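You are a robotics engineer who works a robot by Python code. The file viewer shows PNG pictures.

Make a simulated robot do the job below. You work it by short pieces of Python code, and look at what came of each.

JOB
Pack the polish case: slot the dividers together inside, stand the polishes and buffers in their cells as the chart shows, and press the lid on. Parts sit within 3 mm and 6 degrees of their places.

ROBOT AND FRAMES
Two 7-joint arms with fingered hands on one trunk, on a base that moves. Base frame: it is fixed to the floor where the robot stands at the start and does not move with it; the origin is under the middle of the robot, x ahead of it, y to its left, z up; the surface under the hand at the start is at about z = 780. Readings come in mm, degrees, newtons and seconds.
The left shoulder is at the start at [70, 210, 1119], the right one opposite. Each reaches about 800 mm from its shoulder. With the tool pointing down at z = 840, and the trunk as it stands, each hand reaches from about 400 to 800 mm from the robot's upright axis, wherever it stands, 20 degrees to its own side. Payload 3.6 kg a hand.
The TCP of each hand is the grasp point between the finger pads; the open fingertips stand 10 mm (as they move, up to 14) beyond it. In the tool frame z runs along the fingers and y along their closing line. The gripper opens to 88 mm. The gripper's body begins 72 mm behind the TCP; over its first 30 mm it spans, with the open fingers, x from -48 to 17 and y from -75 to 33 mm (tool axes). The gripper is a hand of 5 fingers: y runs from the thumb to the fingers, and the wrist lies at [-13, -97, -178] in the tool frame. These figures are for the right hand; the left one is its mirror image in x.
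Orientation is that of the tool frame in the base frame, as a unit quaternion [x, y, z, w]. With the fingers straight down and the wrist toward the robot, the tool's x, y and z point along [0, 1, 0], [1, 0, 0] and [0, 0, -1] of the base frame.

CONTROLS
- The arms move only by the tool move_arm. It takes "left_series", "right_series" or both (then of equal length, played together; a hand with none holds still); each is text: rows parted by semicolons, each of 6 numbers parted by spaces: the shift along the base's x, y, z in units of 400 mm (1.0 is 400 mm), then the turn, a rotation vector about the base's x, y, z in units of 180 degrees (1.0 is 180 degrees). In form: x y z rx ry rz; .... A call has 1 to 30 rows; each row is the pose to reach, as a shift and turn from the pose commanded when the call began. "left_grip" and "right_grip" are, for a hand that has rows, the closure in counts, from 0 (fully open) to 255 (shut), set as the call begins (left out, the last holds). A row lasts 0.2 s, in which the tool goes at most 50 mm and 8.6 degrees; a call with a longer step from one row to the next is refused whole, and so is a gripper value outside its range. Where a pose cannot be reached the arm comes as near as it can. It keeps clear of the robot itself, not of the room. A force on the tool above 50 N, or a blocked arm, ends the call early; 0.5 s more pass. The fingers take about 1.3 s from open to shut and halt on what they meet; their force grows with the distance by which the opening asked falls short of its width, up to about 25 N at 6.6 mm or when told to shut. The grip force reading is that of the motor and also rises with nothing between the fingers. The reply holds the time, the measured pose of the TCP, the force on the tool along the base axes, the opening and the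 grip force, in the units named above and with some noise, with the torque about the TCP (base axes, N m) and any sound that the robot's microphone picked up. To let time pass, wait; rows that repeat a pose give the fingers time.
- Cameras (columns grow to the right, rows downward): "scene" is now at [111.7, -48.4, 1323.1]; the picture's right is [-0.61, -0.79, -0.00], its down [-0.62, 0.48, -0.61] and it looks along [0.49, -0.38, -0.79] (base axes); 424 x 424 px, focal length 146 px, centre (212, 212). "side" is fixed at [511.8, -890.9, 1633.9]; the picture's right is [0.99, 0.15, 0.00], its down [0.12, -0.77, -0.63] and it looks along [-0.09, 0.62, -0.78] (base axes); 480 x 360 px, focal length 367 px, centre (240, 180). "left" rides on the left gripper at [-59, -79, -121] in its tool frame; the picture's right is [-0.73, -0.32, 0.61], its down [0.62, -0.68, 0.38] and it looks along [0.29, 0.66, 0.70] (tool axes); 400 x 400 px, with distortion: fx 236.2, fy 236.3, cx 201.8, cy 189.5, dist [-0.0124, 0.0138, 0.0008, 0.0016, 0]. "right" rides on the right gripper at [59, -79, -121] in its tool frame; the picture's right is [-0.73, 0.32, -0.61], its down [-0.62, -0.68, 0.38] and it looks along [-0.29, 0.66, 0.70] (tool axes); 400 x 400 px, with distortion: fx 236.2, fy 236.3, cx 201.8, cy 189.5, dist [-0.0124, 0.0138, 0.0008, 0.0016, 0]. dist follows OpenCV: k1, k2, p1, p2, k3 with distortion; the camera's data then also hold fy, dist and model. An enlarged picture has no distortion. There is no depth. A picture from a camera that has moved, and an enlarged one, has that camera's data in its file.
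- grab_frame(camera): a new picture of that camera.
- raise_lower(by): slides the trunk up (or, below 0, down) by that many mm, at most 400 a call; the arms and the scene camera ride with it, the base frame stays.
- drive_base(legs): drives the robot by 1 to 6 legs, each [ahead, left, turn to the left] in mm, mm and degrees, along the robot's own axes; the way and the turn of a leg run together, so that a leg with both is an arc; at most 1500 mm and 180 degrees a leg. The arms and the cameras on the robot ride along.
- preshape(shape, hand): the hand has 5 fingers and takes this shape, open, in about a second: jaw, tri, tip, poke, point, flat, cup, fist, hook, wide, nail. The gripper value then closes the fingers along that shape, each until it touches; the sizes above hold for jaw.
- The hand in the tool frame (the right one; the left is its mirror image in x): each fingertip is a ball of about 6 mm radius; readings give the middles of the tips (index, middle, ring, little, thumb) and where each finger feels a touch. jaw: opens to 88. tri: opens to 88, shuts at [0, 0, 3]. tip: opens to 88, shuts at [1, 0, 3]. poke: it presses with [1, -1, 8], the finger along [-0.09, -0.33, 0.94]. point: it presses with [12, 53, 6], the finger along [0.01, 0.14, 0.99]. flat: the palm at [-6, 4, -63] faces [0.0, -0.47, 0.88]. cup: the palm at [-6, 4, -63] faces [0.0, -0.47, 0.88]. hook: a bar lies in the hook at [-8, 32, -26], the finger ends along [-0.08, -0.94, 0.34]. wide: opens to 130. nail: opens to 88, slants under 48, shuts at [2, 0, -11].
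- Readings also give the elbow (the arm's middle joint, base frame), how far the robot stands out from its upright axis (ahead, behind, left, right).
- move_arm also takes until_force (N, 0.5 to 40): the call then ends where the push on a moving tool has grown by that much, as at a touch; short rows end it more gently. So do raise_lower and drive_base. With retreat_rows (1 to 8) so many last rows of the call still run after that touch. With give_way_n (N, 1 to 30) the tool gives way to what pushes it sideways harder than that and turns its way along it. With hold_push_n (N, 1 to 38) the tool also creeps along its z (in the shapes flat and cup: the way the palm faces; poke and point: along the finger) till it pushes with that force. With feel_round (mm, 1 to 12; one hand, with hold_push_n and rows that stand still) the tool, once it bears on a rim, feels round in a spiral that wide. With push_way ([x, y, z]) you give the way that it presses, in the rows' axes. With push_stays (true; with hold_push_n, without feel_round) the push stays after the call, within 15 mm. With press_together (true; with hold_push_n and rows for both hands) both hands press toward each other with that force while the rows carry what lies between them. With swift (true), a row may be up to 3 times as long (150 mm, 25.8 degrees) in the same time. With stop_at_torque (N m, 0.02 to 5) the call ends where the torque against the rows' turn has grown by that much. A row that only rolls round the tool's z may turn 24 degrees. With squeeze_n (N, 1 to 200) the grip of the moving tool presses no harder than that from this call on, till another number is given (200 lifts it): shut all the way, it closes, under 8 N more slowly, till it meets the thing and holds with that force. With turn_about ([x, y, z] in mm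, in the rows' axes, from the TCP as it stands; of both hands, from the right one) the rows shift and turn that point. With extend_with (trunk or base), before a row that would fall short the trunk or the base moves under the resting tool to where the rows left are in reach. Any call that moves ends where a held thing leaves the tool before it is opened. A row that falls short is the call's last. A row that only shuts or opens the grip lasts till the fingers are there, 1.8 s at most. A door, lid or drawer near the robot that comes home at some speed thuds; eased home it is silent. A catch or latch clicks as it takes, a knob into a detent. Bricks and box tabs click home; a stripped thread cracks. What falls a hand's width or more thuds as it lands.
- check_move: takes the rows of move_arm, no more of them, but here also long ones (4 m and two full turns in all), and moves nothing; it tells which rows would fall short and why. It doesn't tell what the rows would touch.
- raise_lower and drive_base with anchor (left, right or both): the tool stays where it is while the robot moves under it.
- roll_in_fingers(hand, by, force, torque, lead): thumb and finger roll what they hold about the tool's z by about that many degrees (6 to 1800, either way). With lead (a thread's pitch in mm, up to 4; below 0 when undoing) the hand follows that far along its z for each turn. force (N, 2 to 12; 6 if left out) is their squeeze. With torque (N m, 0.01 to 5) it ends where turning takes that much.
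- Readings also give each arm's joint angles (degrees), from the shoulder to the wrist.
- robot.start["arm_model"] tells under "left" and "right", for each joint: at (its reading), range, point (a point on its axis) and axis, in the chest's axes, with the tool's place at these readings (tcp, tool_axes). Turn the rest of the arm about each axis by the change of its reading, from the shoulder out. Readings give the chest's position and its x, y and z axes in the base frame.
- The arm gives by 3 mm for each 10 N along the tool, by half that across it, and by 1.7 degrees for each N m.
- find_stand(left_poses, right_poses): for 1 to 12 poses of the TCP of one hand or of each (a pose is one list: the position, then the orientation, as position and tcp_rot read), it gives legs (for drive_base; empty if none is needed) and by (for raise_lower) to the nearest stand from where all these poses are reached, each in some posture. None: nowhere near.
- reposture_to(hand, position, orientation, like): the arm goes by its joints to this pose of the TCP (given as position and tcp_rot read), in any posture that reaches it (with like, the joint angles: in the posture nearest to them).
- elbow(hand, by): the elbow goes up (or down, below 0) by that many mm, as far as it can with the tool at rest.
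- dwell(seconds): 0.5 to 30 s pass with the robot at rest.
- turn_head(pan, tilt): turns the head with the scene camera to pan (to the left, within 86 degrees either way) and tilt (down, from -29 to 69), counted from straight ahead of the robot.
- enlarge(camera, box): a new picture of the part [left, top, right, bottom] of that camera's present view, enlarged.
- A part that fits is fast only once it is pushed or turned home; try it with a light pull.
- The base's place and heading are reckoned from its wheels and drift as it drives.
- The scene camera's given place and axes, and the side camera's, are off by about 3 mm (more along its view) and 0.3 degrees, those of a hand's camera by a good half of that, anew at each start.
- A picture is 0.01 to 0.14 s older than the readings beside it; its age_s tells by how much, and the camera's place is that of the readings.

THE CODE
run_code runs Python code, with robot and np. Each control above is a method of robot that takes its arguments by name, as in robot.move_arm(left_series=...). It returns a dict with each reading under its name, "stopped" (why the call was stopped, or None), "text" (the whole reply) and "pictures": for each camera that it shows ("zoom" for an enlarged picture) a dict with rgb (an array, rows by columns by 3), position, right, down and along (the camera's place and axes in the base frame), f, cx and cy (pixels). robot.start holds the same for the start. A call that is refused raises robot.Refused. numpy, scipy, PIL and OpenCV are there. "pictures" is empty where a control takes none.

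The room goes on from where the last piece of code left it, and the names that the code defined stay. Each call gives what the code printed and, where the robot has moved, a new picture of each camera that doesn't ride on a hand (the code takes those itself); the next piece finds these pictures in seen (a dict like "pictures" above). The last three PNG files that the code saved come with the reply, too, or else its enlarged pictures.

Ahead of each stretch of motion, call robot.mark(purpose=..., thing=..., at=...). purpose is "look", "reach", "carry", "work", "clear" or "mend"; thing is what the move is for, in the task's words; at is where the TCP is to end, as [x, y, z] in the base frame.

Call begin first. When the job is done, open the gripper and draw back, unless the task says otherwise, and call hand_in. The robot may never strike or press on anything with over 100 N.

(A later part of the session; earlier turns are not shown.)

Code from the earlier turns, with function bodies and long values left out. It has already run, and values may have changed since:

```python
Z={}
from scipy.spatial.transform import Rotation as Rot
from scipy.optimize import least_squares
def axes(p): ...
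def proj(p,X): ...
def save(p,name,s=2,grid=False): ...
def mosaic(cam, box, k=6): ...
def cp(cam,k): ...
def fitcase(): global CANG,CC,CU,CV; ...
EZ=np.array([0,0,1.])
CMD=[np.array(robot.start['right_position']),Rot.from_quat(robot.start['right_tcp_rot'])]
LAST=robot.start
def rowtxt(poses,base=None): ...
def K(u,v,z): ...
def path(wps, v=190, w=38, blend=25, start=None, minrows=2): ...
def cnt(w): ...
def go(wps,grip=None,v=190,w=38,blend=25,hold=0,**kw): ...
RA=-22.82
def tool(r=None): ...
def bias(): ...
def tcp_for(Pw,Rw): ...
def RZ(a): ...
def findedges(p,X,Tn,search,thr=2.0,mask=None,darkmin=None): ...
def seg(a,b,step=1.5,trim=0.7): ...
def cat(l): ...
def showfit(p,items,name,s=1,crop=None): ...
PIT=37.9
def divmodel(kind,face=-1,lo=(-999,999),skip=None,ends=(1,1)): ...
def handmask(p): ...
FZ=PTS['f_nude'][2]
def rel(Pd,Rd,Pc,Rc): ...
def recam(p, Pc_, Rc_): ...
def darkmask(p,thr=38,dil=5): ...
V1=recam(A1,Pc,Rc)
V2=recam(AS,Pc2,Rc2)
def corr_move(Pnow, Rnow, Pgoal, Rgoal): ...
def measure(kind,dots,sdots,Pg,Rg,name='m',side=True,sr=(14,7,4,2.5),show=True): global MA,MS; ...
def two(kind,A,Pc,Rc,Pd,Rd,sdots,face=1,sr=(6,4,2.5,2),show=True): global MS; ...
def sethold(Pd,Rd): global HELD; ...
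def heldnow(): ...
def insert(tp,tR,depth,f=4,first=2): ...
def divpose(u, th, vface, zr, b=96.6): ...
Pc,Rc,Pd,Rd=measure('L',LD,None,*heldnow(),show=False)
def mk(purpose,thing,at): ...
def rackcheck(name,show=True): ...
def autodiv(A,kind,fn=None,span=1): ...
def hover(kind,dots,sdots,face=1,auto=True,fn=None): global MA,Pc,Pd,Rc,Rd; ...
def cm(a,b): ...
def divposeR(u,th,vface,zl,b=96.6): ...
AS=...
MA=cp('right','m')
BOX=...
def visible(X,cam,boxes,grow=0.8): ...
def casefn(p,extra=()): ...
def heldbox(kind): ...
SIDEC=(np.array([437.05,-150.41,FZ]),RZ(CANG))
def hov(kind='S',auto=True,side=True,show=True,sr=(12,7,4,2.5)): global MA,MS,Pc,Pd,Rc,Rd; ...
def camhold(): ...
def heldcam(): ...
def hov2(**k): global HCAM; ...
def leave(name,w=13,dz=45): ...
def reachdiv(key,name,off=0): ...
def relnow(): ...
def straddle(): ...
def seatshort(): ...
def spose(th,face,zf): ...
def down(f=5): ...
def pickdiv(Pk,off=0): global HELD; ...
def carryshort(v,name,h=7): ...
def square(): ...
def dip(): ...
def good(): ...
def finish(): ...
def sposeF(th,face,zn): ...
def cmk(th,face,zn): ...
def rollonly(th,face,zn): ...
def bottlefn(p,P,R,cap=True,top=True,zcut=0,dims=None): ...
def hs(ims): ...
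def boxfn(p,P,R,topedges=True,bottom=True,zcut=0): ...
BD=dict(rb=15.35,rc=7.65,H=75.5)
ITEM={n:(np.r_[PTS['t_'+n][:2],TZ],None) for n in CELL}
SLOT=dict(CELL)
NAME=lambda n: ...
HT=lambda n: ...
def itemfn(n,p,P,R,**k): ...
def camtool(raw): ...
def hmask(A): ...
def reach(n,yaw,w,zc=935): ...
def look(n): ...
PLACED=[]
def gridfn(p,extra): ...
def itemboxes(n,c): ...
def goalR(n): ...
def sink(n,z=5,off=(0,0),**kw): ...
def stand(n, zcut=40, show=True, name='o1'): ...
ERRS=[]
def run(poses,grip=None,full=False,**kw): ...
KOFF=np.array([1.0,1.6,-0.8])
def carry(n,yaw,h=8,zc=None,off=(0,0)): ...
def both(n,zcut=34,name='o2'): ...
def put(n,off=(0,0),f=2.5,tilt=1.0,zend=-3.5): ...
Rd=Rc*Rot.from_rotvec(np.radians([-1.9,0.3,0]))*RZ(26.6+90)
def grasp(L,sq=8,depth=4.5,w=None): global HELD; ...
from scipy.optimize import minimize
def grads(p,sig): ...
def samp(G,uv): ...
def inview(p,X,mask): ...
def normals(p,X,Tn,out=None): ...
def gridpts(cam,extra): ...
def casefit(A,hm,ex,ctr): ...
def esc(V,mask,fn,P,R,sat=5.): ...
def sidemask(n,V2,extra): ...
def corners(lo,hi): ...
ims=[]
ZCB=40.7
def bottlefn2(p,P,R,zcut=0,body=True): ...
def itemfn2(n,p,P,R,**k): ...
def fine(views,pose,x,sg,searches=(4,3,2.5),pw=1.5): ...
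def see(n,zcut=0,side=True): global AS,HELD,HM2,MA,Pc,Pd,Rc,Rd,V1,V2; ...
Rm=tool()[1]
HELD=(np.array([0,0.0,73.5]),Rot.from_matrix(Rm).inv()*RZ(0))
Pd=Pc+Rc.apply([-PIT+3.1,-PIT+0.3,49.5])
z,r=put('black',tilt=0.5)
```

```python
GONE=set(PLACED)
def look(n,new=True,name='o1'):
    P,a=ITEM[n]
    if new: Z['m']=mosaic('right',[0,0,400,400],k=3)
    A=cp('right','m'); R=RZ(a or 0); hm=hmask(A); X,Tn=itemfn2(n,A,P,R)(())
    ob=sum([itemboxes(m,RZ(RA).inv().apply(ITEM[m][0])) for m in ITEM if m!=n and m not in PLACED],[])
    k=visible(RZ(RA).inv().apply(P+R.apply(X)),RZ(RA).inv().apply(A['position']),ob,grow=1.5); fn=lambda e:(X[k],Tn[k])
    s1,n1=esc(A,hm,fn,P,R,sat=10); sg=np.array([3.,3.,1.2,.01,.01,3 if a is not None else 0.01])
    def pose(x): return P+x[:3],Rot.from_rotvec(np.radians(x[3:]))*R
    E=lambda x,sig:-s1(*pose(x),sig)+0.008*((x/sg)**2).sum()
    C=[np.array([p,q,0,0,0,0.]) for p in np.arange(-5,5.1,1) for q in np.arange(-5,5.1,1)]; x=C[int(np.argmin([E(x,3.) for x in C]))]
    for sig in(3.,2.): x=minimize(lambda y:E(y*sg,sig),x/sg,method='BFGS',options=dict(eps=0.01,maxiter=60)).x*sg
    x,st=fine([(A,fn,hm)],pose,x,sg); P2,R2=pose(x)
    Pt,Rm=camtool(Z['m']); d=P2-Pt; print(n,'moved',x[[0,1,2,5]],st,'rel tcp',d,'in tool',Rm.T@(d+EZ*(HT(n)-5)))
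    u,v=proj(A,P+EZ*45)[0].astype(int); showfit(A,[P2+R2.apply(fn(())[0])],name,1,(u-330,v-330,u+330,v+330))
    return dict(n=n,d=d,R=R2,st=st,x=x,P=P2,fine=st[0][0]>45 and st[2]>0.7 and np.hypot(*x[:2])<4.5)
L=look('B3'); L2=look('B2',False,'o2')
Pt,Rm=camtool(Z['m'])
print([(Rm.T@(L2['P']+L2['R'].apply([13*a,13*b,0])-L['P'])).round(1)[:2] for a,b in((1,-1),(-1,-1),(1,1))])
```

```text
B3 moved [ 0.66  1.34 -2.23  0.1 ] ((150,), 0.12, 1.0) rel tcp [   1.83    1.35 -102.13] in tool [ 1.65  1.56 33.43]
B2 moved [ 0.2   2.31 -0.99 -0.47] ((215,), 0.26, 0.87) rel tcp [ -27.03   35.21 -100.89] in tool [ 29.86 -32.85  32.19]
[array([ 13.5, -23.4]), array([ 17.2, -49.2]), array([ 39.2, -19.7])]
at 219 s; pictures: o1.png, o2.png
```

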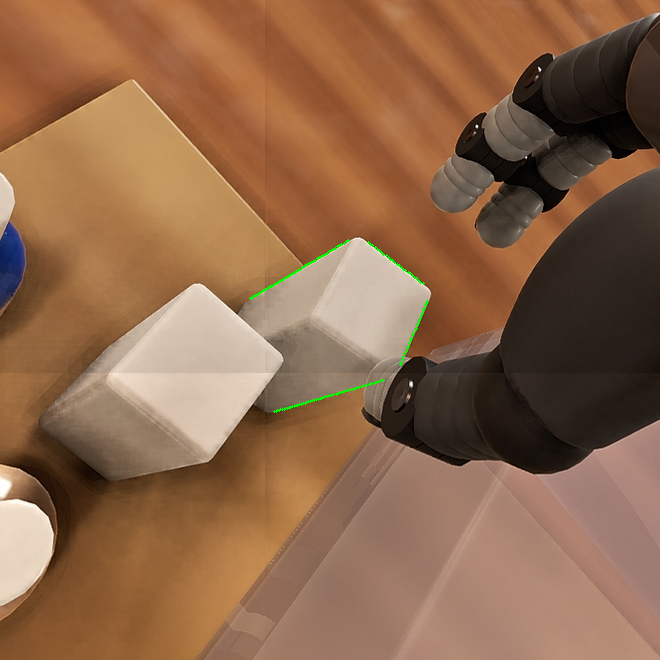

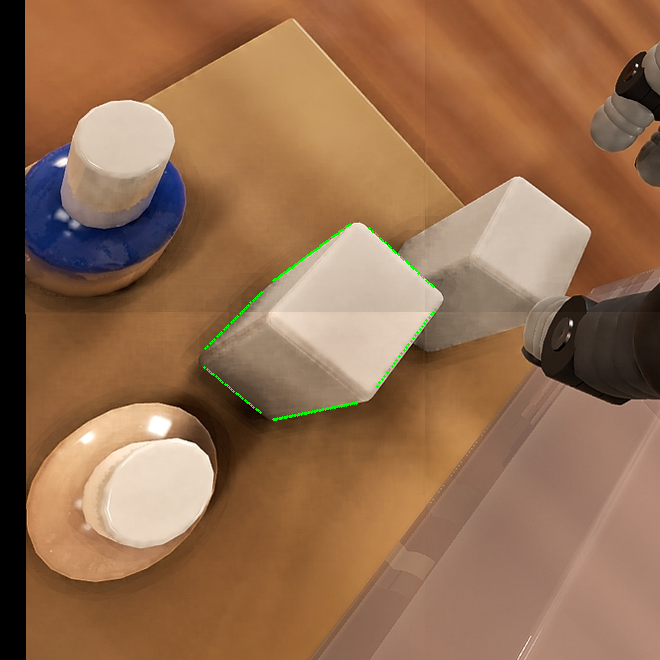

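```python
def grasp(L,sq=8,depth=4.5,w=None):
    global HELD
    n=L['n']; P,Rm=tool(); yo=0.9 if n[0]=='B' else 0.0
    p=CMD[0]+L['d']+EZ*(HT(n)-depth)+Rm[:,1]*yo
    r0=go([(p,CMD[1])],grip=None if w is None else cnt(w),v=80)
    r=run([tuple(CMD)]*2,grip=255,squeeze_n=sq); print(r['right_fingertips'])
    a=ITEM[n][1]; Rm=tool()[1]; yaw=np.degrees(np.arctan2(Rm[1,1],Rm[0,1])); zt=(r0['right_position'][2]+r['right_position'][2])/2
    HELD=(np.array([0,-yo if n[0]=='B' else 0.0,zt-L['P'][2]]),Rot.from_matrix(Rm).inv()*RZ(a if a is not None else yaw))
    t=r['right_touch']; good=sum(hasattr(t[k],'__len__') and len(t[k])==3 for k in(0,1,4))==3
    print('three contacts',good,'held',HELD[0]); return good
Z['m']=mosaic('right',[0,0,400,400],k=3)
L['d'][2]+=0.7; L['P'][2]+=0.7
if grasp(L,sq=7,depth=3.5):
    r=carry('B3',CANG+90); S_=see('B3')
```

```text
t 219.7 stop None pos [600.5, -474.8, 859.2] err [-2.42  1.04 -2.27] [ 0.    0.   -0.01] F [-0.5, -0.1, -0.7] M [0.0, -0.01, -0.02] w 36.2 g 0.1 q [ 40  39 -40  37  60 -31  -4]
    right joints allow a turn about the tool's z of: [0.0, 0.0]
t 221.1 stop None pos [600.9, -474.7, 859.2] err [-2.02  1.14 -2.27] [ 0.    0.   -0.01] F [0.6, 0.5, -0.3] M [-0.04, -0.01, 0.03] w 24.3 g 6.8 q [ 40  39 -40  37  60 -31  -4]
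    right_mean force: [-0.04, -0.1, 0.06]
    right_touch: [[7.9, 14.5, 2.7], [-7.1, 14.0, 2.5], -, -, [0.3, -11.8, 2.0]]
    right joints allow a turn about the tool's z of: [0.0, 0.0]
[[8.6, 17.6, 3.4], [-6.9, 18.2, 2.5], [-20.6, -5.8, -49.9], [-30.0, -6.7, -55.3], [0.3, -16.2, 2.3]]
three contacts True held [ 0.   -0.9  69.73]
t 225.9 stop None pos [423.2, -184.5, 920.6] err [ 0.14 -2.51  0.04] [ 0.31 -0.19 -0.12] F [0.8, 0.6, -0.5] M [-0.03, -0.02, -0.01] w 23.5 g 6.9 q [ 26  56 -55 107  70 -44 -28]
    right_mean force: [0.02, -0.02, 0.04]
    right_touch: [[8.2, 14.0, 2.8], [-8.3, 14.1, 3.4], -, -, [0.0, -12.2, 1.8]]
    right joints allow a turn about the tool's z of: [80.0, -180.0]
case [-0.36  1.41 -0.11  0.08  0.05 -0.01] 0.94 380
hand bottom [ 3.81  0.01 54.4 ] grip moved [ 0.12  1.08 -0.84] axis [-0.54  0.23] yaw -2.8 ((107,), 0.21, 0.91)
two  bottom [ 2.9  -1.31 57.71] grip moved [0.34 1.05 2.46] axis [0.43 1.33] yaw -2.4 ((93, 135), 0.37, 0.93)
held [-0.22 -1.5  67.24] axis in tool [-0.09  1.42]
at 226 s; pictures: scene, side, o1.png
```

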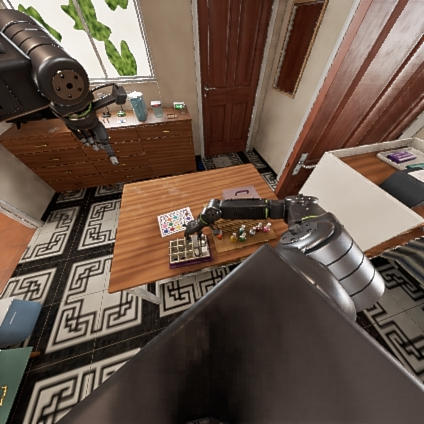

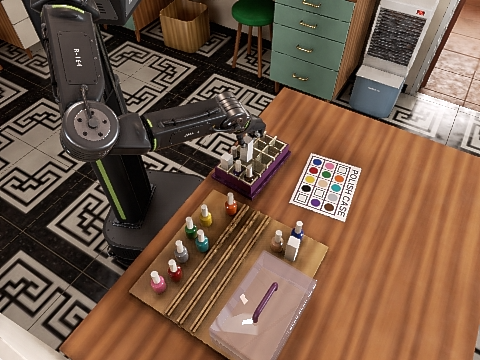

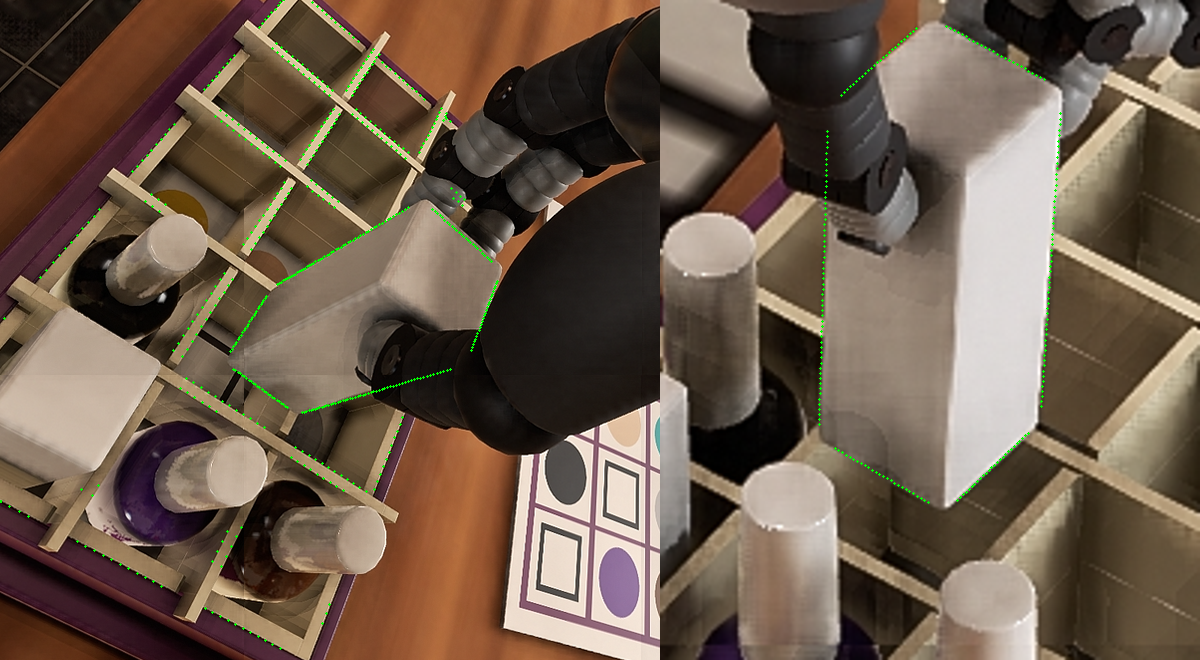

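```python
Pt,Rm=camtool(Z['m']); P_=Rc.inv().apply(Pd-Pc); g=np.array([0,0,HT('B3')-7.])
u,v=proj(V1,P_+g*0.4)[0].astype(int); u2,v2=proj(V2,P_+g*0.35)[0].astype(int)
Ptc=Rc.inv().apply(Pt-Pc); Rmc=Rc.inv().as_matrix()@Rm
def rayt(V,uv,xpl):
    d=np.array(axes(V)).T@np.array([(uv[0]-V['cx'])/V['f'],(uv[1]-V['cy'])/V['f'],1]); o=Rmc.T@(V['position']-Ptc); d=Rmc.T@d; return o+d*(xpl-o[0])/d[0]
for xp in(6,8):
    print('hand',rayt(V1,(u-330+390,v-330+360),xp),'side',rayt(V2,(u2-90+228/3,v2-110+165/3),-xp))
print(LAST['right_fingertips'][4])
def standing(m,name=None):
    i,j=SLOT[m]; cell=np.array([i*PIT,j*PIT,0.]); pb=sum([itemboxes(k,np.array([SLOT[k][0]*PIT,SLOT[k][1]*PIT,0])) for k in PLACED if k!=m],[]); vs=[]
    for V,mask in((V1,HM2),(V2,darkmask(AS,dil=3) if m!='black' else darkmask(AS,thr=0))):
        X,Tn=itemfn2(m,V,cell,RZ(0),zcut=34)(()); k=visible(cell+X,V['position'],pb+BOX,grow=0.5); vs.append((V,(lambda XT:(lambda e:XT))((X[k],Tn[k])),mask))
    fs=[esc(V,mask,fn,cell,RZ(0),sat=10)[0] for V,fn,mask in vs]; sg=np.array([3,3,1.,.01,.01,4 if m[0]=='B' else .01])
    pose=lambda x:(cell+x[:3],Rot.from_rotvec(np.radians(x[3:])))
    C=[np.array([p,q,0,0,0,0.]) for p in np.arange(-4,4.1,.5) for q in np.arange(-4,4.1,.5)]; x=C[int(np.argmax([sum(f(*pose(x),2.) for f in fs) for x in C]))]
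    x,st=fine(vs,pose,x,sg,searches=(5,4,3,2.5)); print(m,'stands at',x[:3].round(1),'yaw',round(x[5],1),st)
    if name:
        P,R=pose(x); ims=[]
        for (V,fn,mask),s,hw in zip(vs,(2,3),(150,100)):
            a,b=proj(V,cell+EZ*55)[0].astype(int); ims.append(showfit(V,[P+R.apply(fn(())[0])],None,s,(a-hw,b-hw,a+hw,b+hw)))
        save(hs(ims),name,1)
    return x
for m in PLACED: standing(m)
a,b=proj(V2,Ptc+Rmc@[0,-22,-5])[0].astype(int); a1,b1=proj(V1,Ptc+Rmc@[0,-22,-5])[0].astype(int)
pts=np.array([Ptc+Rmc@[0,y,z] for y in range(-45,-9,5) for z in range(-25,11,5)])
save(hs([showfit(V1,[pts],None,3,(a1-100,b1-100,a1+100,b1+100)),showfit(V2,[pts],None,6,(a-50,b-50,a+50,b+50))]),'o2',1)
```

```text
hand [  6.   -23.69 -10.65] side [ -6.   -23.12 -14.67]
hand [  8.   -25.72 -14.76] side [ -8.   -26.04 -18.28]
[1.4, -17.0, 2.7]
B1 stands at [-0.2 -0.8 -0.6] yaw 1.1 ((99, 65), 0.66, 0.73)
purple stands at [ 1.1 -0.   0.6] yaw -0.0 ((116, 65), 0.2, 0.88)
brown stands at [ 0.1  1.2 -0.5] yaw -0.0 ((111, 84), 0.3, 0.92)
black stands at [-2.2 -1.2 -0.4] yaw 0.0 ((113, 97), 0.41, 0.85)
at 226 s; pictures: o2.png
```

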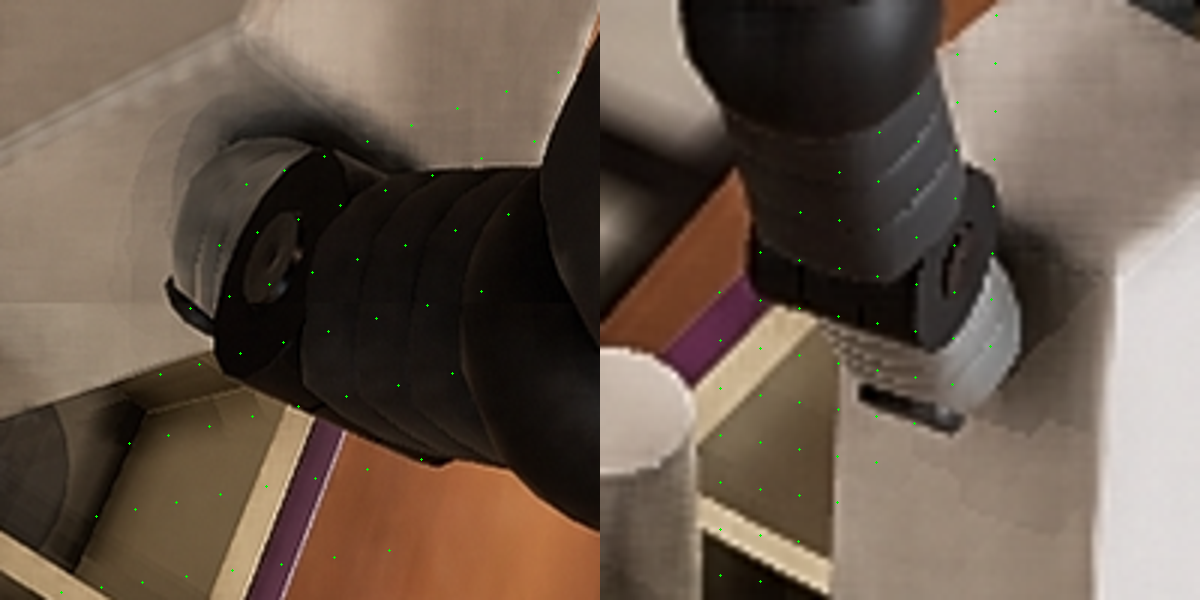

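```python
Pd=Pc+Rc.apply([3.0,-PIT-0.9,56.8])
r=sink('B3',6,off=(0.5,0.7)); S_=see('B3',zcut=25)
```

```text
t 227.7 stop None pos [419.6, -181.8, 869.4] err [-1.28 -1.27 -0.32] [-0.06 -0.08 -0.22] F [-1.1, -0.7, -0.3] M [-0.01, 0.0, 0.02] w 23.5 g 7.1 q [ 23  52 -57  98  73 -38 -39]
    right_touch: [[8.3, 13.5, 2.5], [-8.2, 14.2, 2.5], -, -, [-0.4, -11.7, 2.2]]
    right joints allow a turn about the tool's z of: [120.0, -170.0]
case [-0.43  0.68 -0.93  0.09  0.1  -0.04] 0.95 297
hand bottom [0.35 1.36 5.9 ] grip moved [0.35 0.17 0.01] axis [-0.51 -0.64] yaw -0.9 ((24,), 0.12, 1.0)
two  bottom [-0.05  0.8   5.  ] grip moved [ 0.59  0.62 -0.88] axis [0.05 0.23] yaw -1.1 ((24, 30), 0.16, 0.96)
held [-0.62 -0.74 68.14] axis in tool [-0.27  1.27]
at 228 s; pictures: scene, side, o1.png
```

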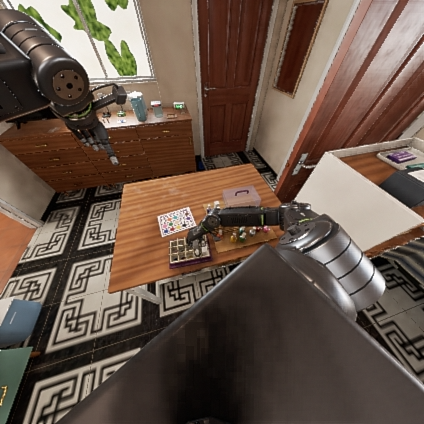

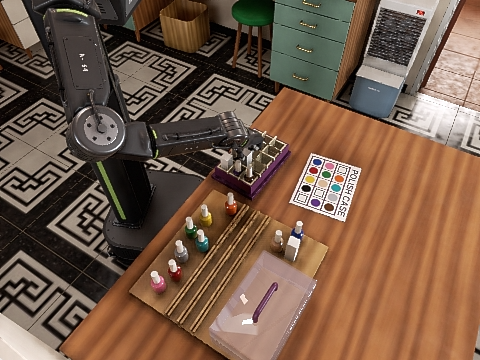

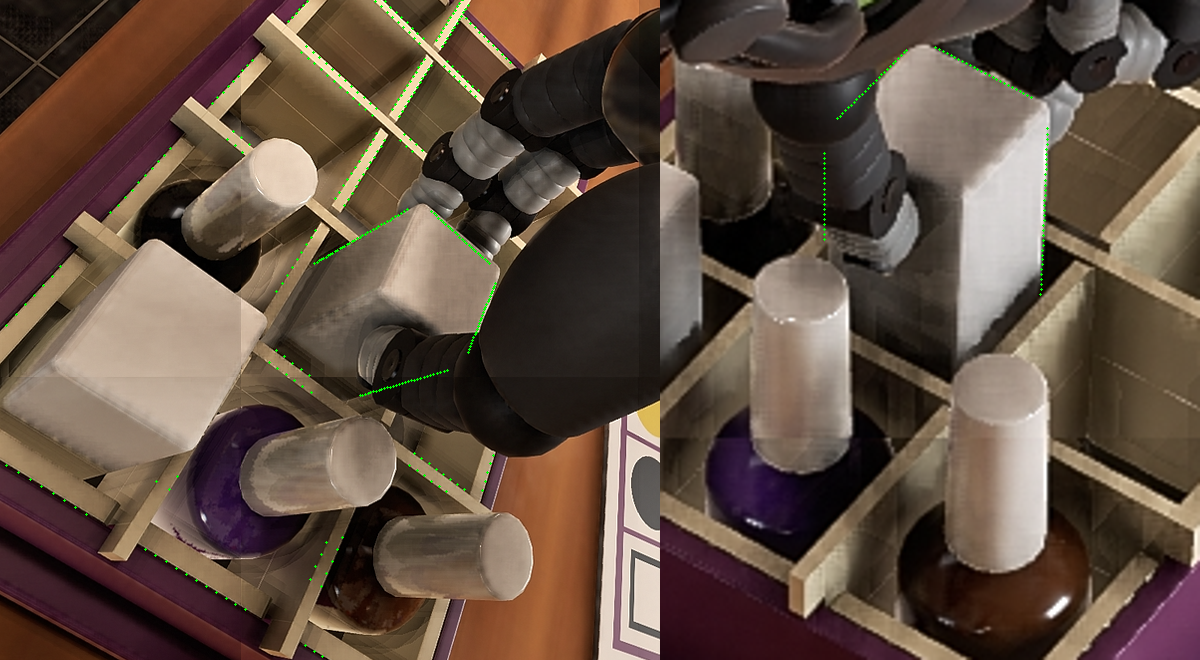

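```python
p=CMD[0].copy(); z0=tool()[0][2]
r=run([(p-EZ*d,CMD[1]) for d in(2,4,6,8,9.5)],until_force=2.0); dz=z0-r['right_position'][2]; print('sank',dz)
if r['stopped'] and dz>3.5:
    leave('buffer',31,28); PLACED.append('B3')
    L=reach('grey',-5,26); print(L and L['fine'])
```

```text
t 229.2 stop stopped in row 5 (right hand): the force on the tool changed by as much as was asked; the commanded pose now lies on the row's line, as far along as the tool got pos [420.4, -180.4, 863.1] err [0. 0. 0.] [0. 0. 0.] F [-0.1, -0.2, 1.4] M [0.01, -0.02, 0.01] w 23.6 g 6.8 q [ 23  52 -57  97  74 -38 -40]
    right_touch: [[8.3, 14.4, 3.0], [-7.9, 14.1, 3.1], -, -, [-0.2, -12.5, 2.4]]
    right joints allow a turn about the tool's z of: [120.0, -170.0]
    stopped in row 5 (right hand): the force on the tool changed by as much as was asked; the commanded pose now lies on the row's line, as far along as the tool got
sank 6.2999999999999545
t 231.2 stop None pos [420.6, -182.7, 890.7] err [ 0.2 -2.3 -0.4] [0. 0. 0.] F [0.9, 0.4, -1.0] M [0.01, 0.0, 0.03] w 29.6 g 0.1 q [ 24  54 -56 102  73 -40 -36]
    right joints allow a turn about the tool's z of: [110.0, -180.0]
t 234.7 stop None pos [303.9, -486.3, 897.2] err [0.68 1.82 2.7 ] [ 0.32 -0.01  0.06] F [-0.9, -0.1, -0.2] M [0.0, -0.04, 0.01] w 27.1 g 0.2 q [ 27  95 -90 106 -37 -17 130]
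    right joints allow a turn about the tool's z of: [130.0, 0.0]
grey moved [0.55 0.13 1.03 0.  ] ((159,), 0.21, 0.88) rel tcp [  -1.02   -0.77 -104.73] in tool [-1.05 -0.94 34.22]
True
at 235 s; pictures: scene, side, o1.png
```

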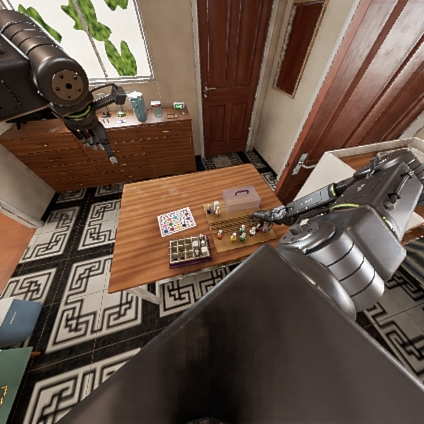

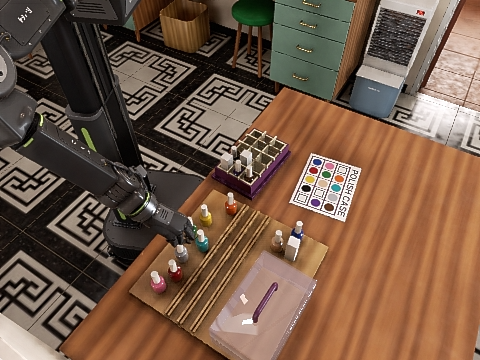

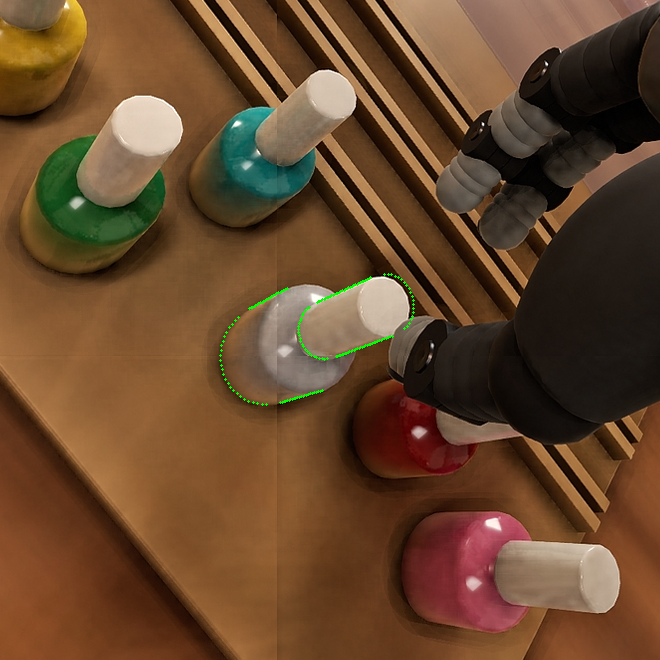

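```python
_=stand('B3',zcut=45,name='o2'); _=stand('B1',zcut=45,show=False)
L['d'][2]-=0.7; L['P'][2]-=0.7
if grasp(L):
    r=carry('grey',CANG+65)
    if r: S_=see('grey'); standing('B3')
```

```text
B3 side: off [0.54 0.48] yaw 2.2 (70, 0.1, 1.0)
B1 side: off [ 0.17 -2.02] yaw 2.0 (39, 0.1, 0.97)
t 235.9 stop None pos [304.7, -488.1, 858.5] err [ 2.5   0.79 -1.57] [ 0.32 -0.01  0.06] F [0.2, -0.3, 0.2] M [0.02, 0.01, 0.02] w 27.1 g 0.0 q [ 25  88 -92  99 -46 -19 139]
    right joints allow a turn about the tool's z of: [130.0, 0.0]
t 237.5 stop None pos [304.7, -488.2, 858.3] err [ 2.5   0.69 -1.77] [ 0.24 -0.09  0.06] F [1.2, -0.5, -1.0] M [0.02, 0.01, -0.03] w 10.1 g 6.2 q [ 25  88 -92  99 -46 -19 139]
    right_mean force: [-0.04, 0.03, 0.22]
    right_touch: [[4.7, 6.8, 3.2], [-4.6, 5.6, 4.6], -, -, [1.0, -7.1, 2.6]]
    right joints allow a turn about the tool's z of: [130.0, 0.0]
[[6.6, 10.8, 3.6], [-7.8, 8.7, 3.0], [-21.0, -5.3, -49.1], [-29.6, -7.7, -54.4], [0.0, -11.4, 2.0]]
three contacts True held [ 0.    0.   67.07]
t 241.4 stop None pos [450.6, -199.3, 916.7] err [-2.45  1.59  0.9 ] [ 0.07 -0.25  0.25] F [0.3, -0.3, -0.8] M [0.01, -0.05, 0.02] w 6.8 g 8.0 q [ 18  53 -45 108  47 -45   4]
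    right_mean force: [0.38, -0.25, -1.09]
    right_touch: [[5.9, 9.0, 3.6], [-4.4, 5.1, 2.3], -, -, [1.3, -5.9, 2.9]]
    right joints allow a turn about the tool's z of: [60.0, -180.0]
case [-0.97 -0.47 -0.14  0.03  0.15 -0.09] 0.88 521
hand bottom [-5.89 -0.35 53.08] grip moved [-0.24  0.26 -0.3 ] axis [ 2.85 -0.08] yaw -24.7 ((65,), 0.81, 0.65)
two  bottom [-4.16 -2.47 51.67] grip moved [-0.46  0.92 -1.69] axis [1.21 2.25] yaw -24.7 ((96, 78), 0.47, 0.81)
held [ 0.87 -2.34 68.7 ] axis in tool [0.18 2.56]
B3 stands at [ 0.2  1.8 -0.8] yaw 1.3 ((106, 60), 0.34, 0.8)
at 241 s; pictures: scene, side, o2.png, o1.png
```

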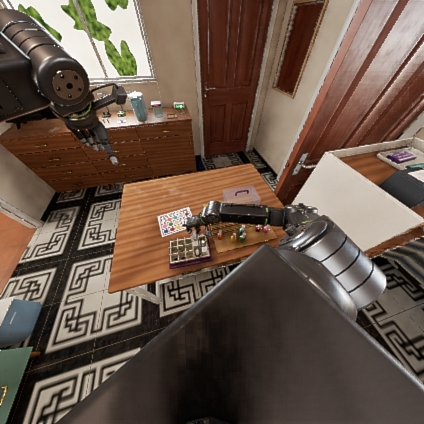

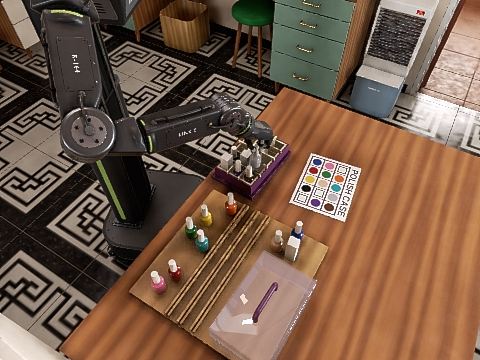

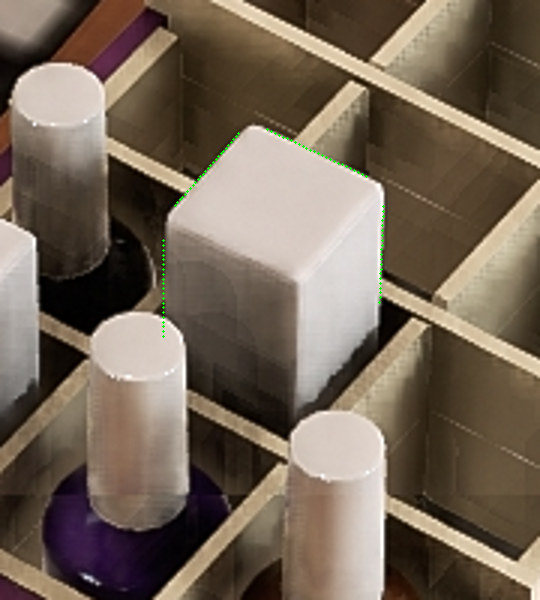

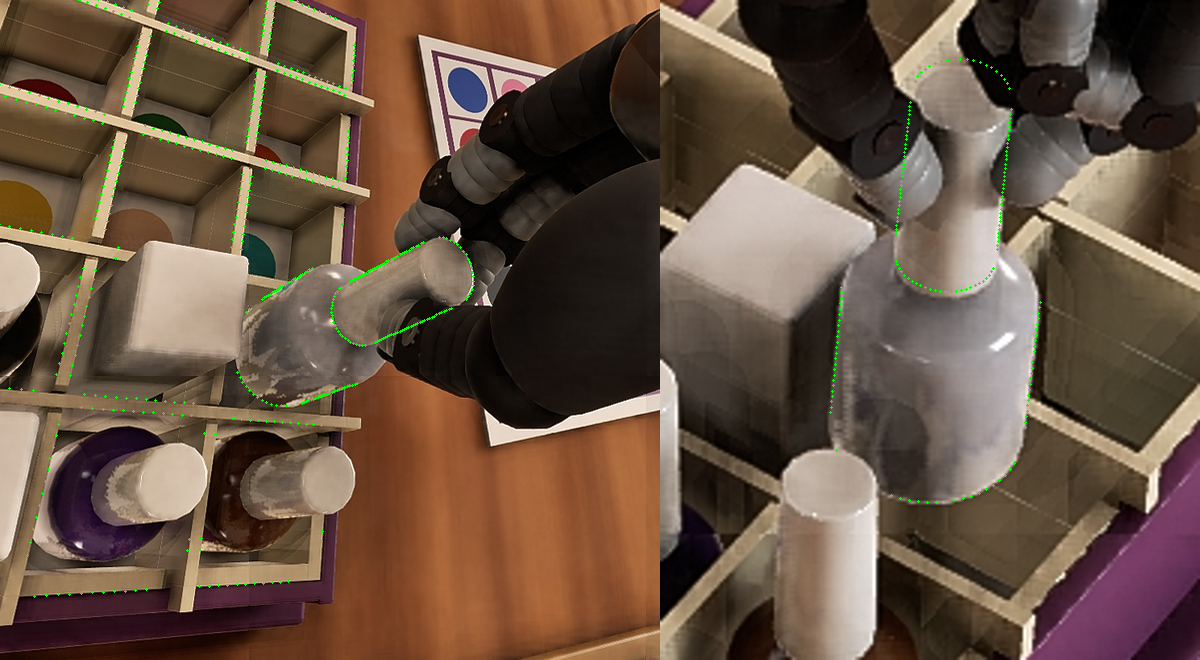

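```python
def centre(n,z=48.5,tilt=0.8,gain=1.0):
    i,j=SLOT[n]; Rr=Rc.inv()*Rd; b=Rot.from_rotvec((goalR(n)*Rr.inv()).as_rotvec()*tilt)*Rr
    e=Rc.inv().apply(Pd-Pc)-[i*PIT,j*PIT,0]; e[2]=0
    ps=path([cm(np.array([i*PIT,j*PIT,z])+e*(1-gain),b)],v=25,w=15); return run(ps+[ps[-1]])
centre('grey',gain=0.9); S_=see('grey')
```

```text
t 242.2 stop None pos [454.1, -200.9, 913.1] err [-1.31  1.08  0.41] [-0.11  0.05  0.24] F [-1.2, -0.5, -1.3] M [-0.01, 0.01, -0.02] w 6.6 g 8.1 q [ 17  53 -45 107  47 -42   3]
    right_touch: [[5.5, 7.0, 4.6], [-4.1, 5.2, 3.9], -, -, [0.5, -6.6, 2.3]]
    right joints allow a turn about the tool's z of: [60.0, -190.0]
case [ 0.71  0.96  0.46  0.11  0.1  -0.07] 0.86 503
hand bottom [-0.82 -0.81 49.02] grip moved [-0.92 -0.23  0.72] axis [-0.1   0.33] yaw -24.8 ((94,), 0.27, 0.95)
two  bottom [-0.9  -0.88 48.34] grip moved [-0.41  0.1   0.03] axis [0.39 0.66] yaw -24.8 ((95, 79), 0.36, 0.86)
held [ 1.32 -2.22 68.68] axis in tool [0.16 2.39]
at 242 s; pictures: scene, side, o1.png
```

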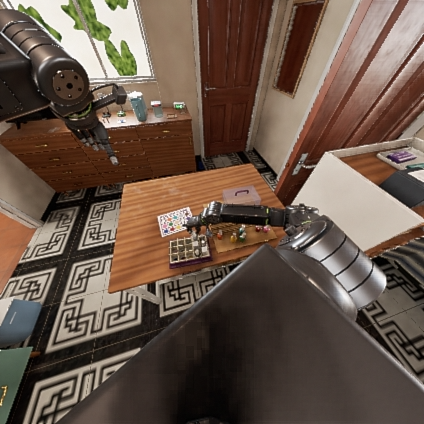

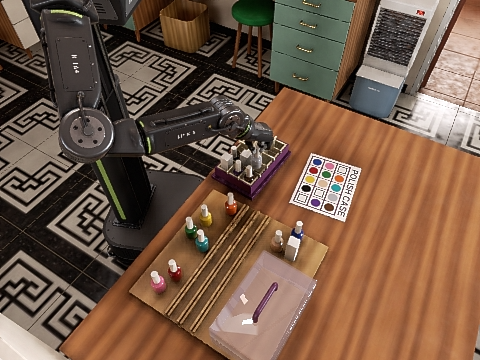

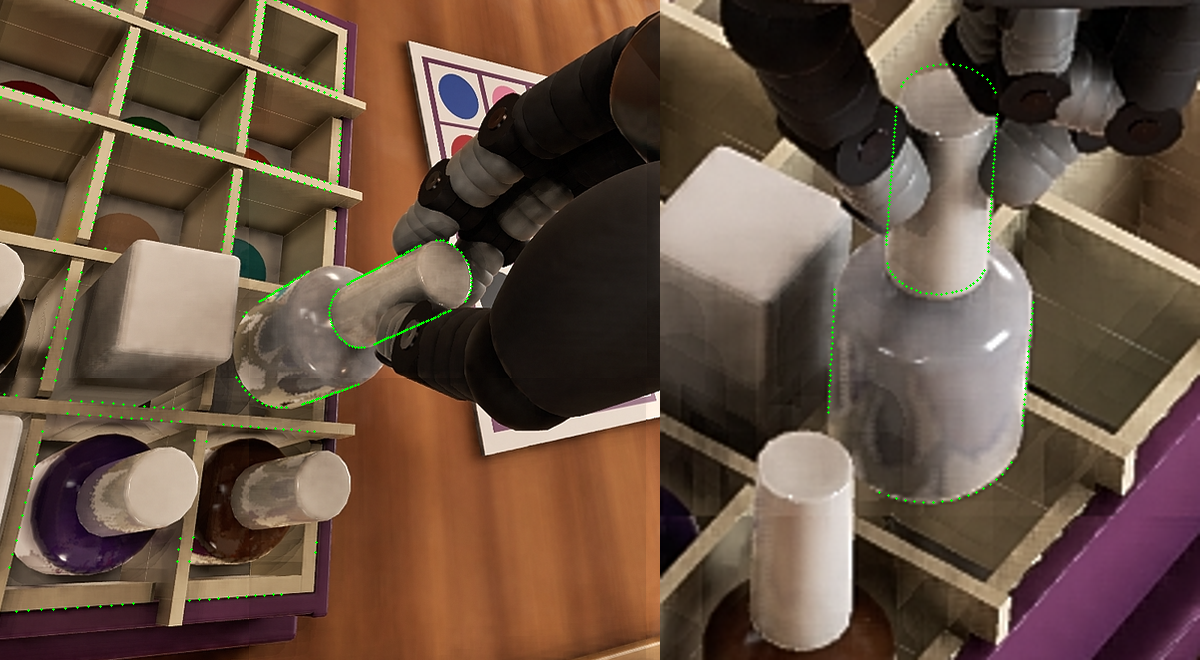

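```python
z,r=put('grey',tilt=0.5)
if z<3.5:
    leave('grey polish',21,28); PLACED.append('grey')
    L=reach('yellow',0,26); print(L and L['fine'])
```

```text
t 245.5 stop stopped in row 14 (right hand): the force on the tool changed by as much as was asked; the commanded pose now lies on the row's line, as far along as the tool got pos [456.8, -202.2, 866.0] err [0. 0. 0.] [0. 0. 0.] F [0.5, 0.5, 0.7] M [0.03, 0.02, 0.0] w 6.7 g 8.0 q [ 16  49 -47  98  47 -36  -2]
    right_touch: [[6.3, 7.1, 4.0], [-3.6, 4.7, 4.6], -, -, [0.8, -7.1, 2.9]]
    right joints allow a turn about the tool's z of: [100.0, -180.0]
    stopped in row 14 (right hand): the force on the tool changed by as much as was asked; the commanded pose now lies on the row's line, as far along as the tool got
bottom now at 1.2
t 247.9 stop None pos [455.0, -202.1, 893.5] err [-1.8  0.1 -0.5] [0. 0. 0.] F [-0.6, 0.7, 0.0] M [-0.01, 0.01, 0.02] w 19.9 g 0.1 q [ 16  52 -46 103  47 -39   0]
    right joints allow a turn about the tool's z of: [90.0, -180.0]
t 250.6 stop None pos [340.6, -373.5, 893.1] err [-0.11  4.02 -1.4 ] [-0.24  0.08  0.  ] F [0.2, -0.3, -1.0] M [0.01, -0.02, 0.01] w 24.9 g 0.1 q [-34  76 -15 117   6 -32  71]
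    right joints allow a turn about the tool's z of: [50.0, -20.0]
yellow moved [-1.41  1.47  0.18  0.  ] ((173,), 0.31, 0.88) rel tcp [  -0.93   -2.03 -103.66] in tool [-1.89 -0.88 33.17]
True
at 251 s; pictures: scene, side, o1.png
```

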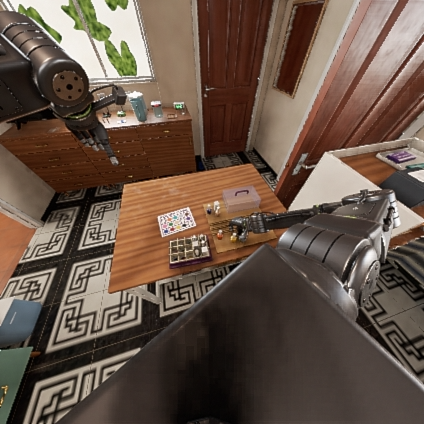

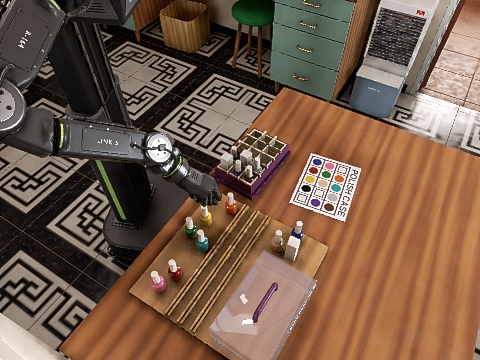

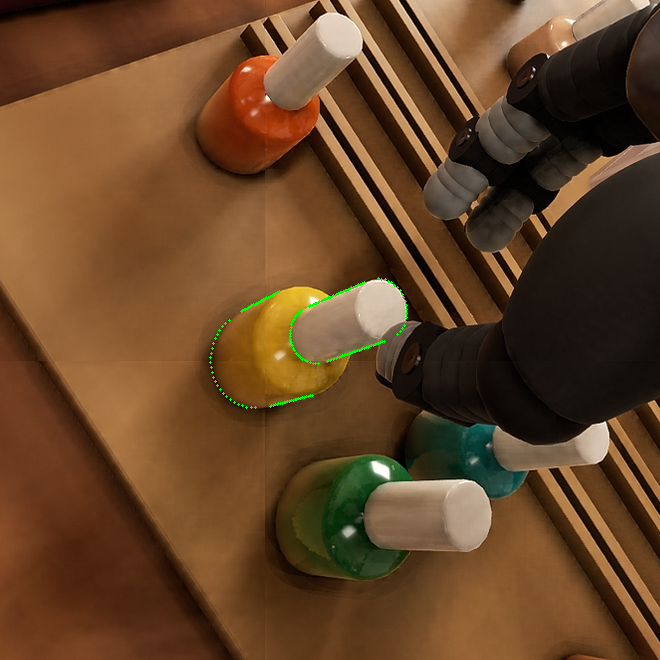

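```python
def carry(n,yaw,h=8,zc=None,off=(0,0)):
    i,j=SLOT[n]; c=K(i*PIT+off[0],j*PIT+off[1],FZ)+KOFF; mk('carry',NAME(n),c+EZ*(HT(n)-4)); zc=zc or 893+HT(n)-4
    tp,tR=tcp_for(c+EZ*(44+h),RZ(yaw)); tp=tp-(0.6*np.mean(ERRS[:-1],0) if len(ERRS)>1 else 0)
    wp=[(np.r_[CMD[0][:2],zc],CMD[1]),(np.r_[tp[:2],zc],tR),(tp,tR)]
    ps=path(wp,v=170,w=40,blend=[15,12]); t=robot.check_move(right_series=rowtxt(ps[:30]))['text'].split('\n')[0]
    if 'fall short' in t: print(t); return None
    return run(ps+[ps[-1]]*2)
if grasp(L):
    r=carry('yellow',CANG+60)
    if r: S_=see('yellow'); standing('B3'); standing('grey')
```

```text
t 251.8 stop None pos [340.6, -377.1, 861.2] err [ 0.82  2.46 -0.64] [-0.24 -0.08  0.  ] F [-0.3, -0.8, -0.9] M [0.04, 0.03, 0.02] w 24.9 g 0.0 q [-28  69 -20 111   6 -30  65]
    right joints allow a turn about the tool's z of: [60.0, -20.0]
t 253.6 stop None pos [340.0, -376.8, 860.5] err [ 0.22  2.76 -1.34] [-0.24 -0.08  0.  ] F [0.1, 0.2, 0.3] M [-0.02, -0.02, -0.02] w 9.6 g 7.8 q [-28  69 -20 111   6 -30  65]
    right_mean force: [-0.07, 0.12, -0.02]
    right_touch: [[6.7, 9.3, 2.9], [-4.2, 7.0, 2.8], -, -, [1.3, -5.3, 1.9]]
    right joints allow a turn about the tool's z of: [60.0, -20.0]
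[[7.0, 12.6, 3.0], [-7.3, 9.8, 2.8], [-21.1, -6.0, -50.4], [-29.8, -6.2, -56.0], [-0.1, -9.1, 1.8]]
three contacts True held [ 0.    0.   69.67]
t 257.3 stop None pos [405.4, -132.1, 916.8] err [ 1.29  0.62 -1.89] [ 0.1  -0.16 -0.02] F [0.1, 0.3, -0.3] M [0.03, -0.01, 0.01] w 9.1 g 7.8 q [  9  44 -43 119  25 -57  20]
    right_mean force: [0.02, 0.02, -0.65]
    right_touch: [[5.0, 9.1, 3.4], [-3.4, 6.9, 4.2], -, -, [-0.4, -5.1, 2.2]]
    right joints allow a turn about the tool's z of: [40.0, -220.0]
case [-1.14  0.15  0.39  0.01 -0.01  0.02] 0.74 324
hand bottom [ 0.38  2.31 53.14] grip moved [-0.88  1.85  1.3 ] axis [1.03 0.24] yaw -30.1 ((119,), 0.19, 0.97)
two  bottom [ 0.7   2.42 52.1 ] grip moved [-0.23  2.21  0.25] axis [1.3  0.45] yaw -30.1 ((120, 93), 0.3, 0.91)
held [ 2.06  0.84 69.4 ] axis in tool [-0.87  0.88]
B3 stands at [ 0.3  1.3 -0.6] yaw 1.8 ((107, 81), 0.39, 0.77)
grey stands at [ 1.1  0.9 -0.3] yaw -0.0 ((78, 86), 0.43, 0.93)
at 257 s; pictures: scene, side, o1.png
```

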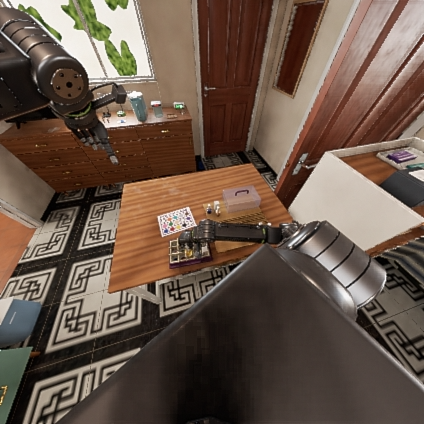

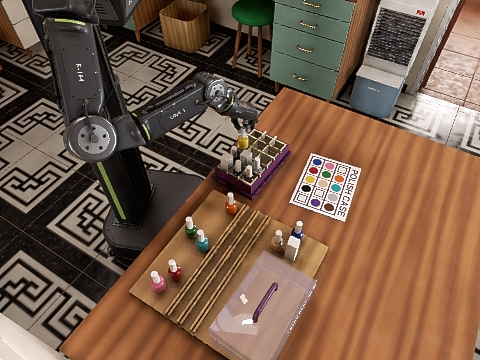

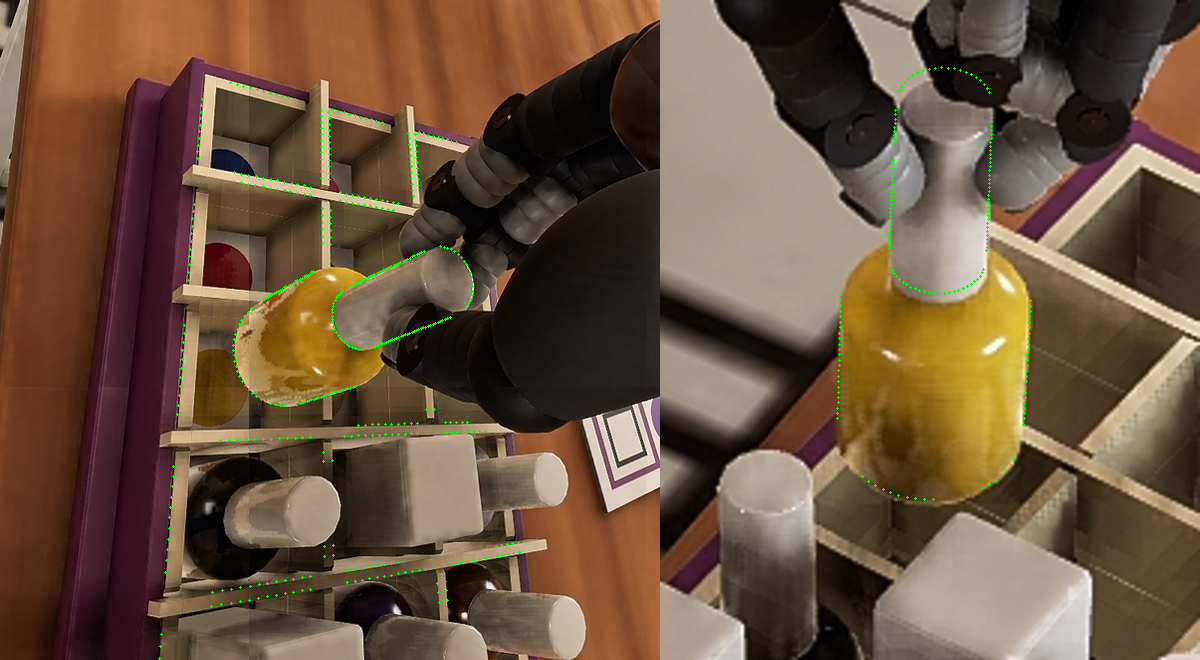

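```python
Pd=Pc+Rc.apply([-PIT+0.5,1.8,51.5])
z,r=put('yellow',tilt=0.6)
if z<3.5:
    leave('yellow polish',21,28); PLACED.append('yellow')
    L=reach('nude',-15,26); print(L and L['fine'])
```

```text
t 260.9 stop stopped in row 15 (right hand): the force on the tool changed by as much as was asked; the commanded pose now lies on the row's line, as far along as the tool got pos [402.9, -133.7, 866.9] err [0. 0. 0.] [0. 0. 0.] F [0.8, -0.3, 0.0] M [0.0, -0.02, 0.01] w 10.0 g 7.6 q [  6  41 -45 111  20 -48  19]
    right_touch: [[5.1, 8.7, 3.3], [-4.7, 6.7, 4.2], -, -, [0.2, -4.9, 1.9]]
    right joints allow a turn about the tool's z of: [80.0, -220.0]
    stopped in row 15 (right hand): the force on the tool changed by as much as was asked; the commanded pose now lies on the row's line, as far along as the tool got
bottom now at 1.6
t 263.1 stop None pos [401.5, -136.0, 893.9] err [-1.4 -2.3 -1. ] [-0.  0. -0.] F [0.5, 0.4, 0.4] M [0.02, -0.01, 0.0] w 21.6 g 0.0 q [  6  43 -43 116  22 -52  20]
    right joints allow a turn about the tool's z of: [70.0, -220.0]
t 266.4 stop None pos [533.5, -424.5, 894.4] err [-1.22  0.06 -0.1 ] [ 0.25  0.05 -0.11] F [-0.1, -0.2, 0.2] M [0.02, 0.01, -0.02] w 26.0 g 0.1 q [ 14  48 -24  82  32 -48  33]
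    right joints allow a turn about the tool's z of: [50.0, -80.0]
nude moved [-0.74  1.36 -1.66  0.  ] ((189,), 0.18, 0.89) rel tcp [   3.1     0.39 -104.37] in tool [ 1.05  2.95 33.87]
True
at 266 s; pictures: scene, side, o1.png
```

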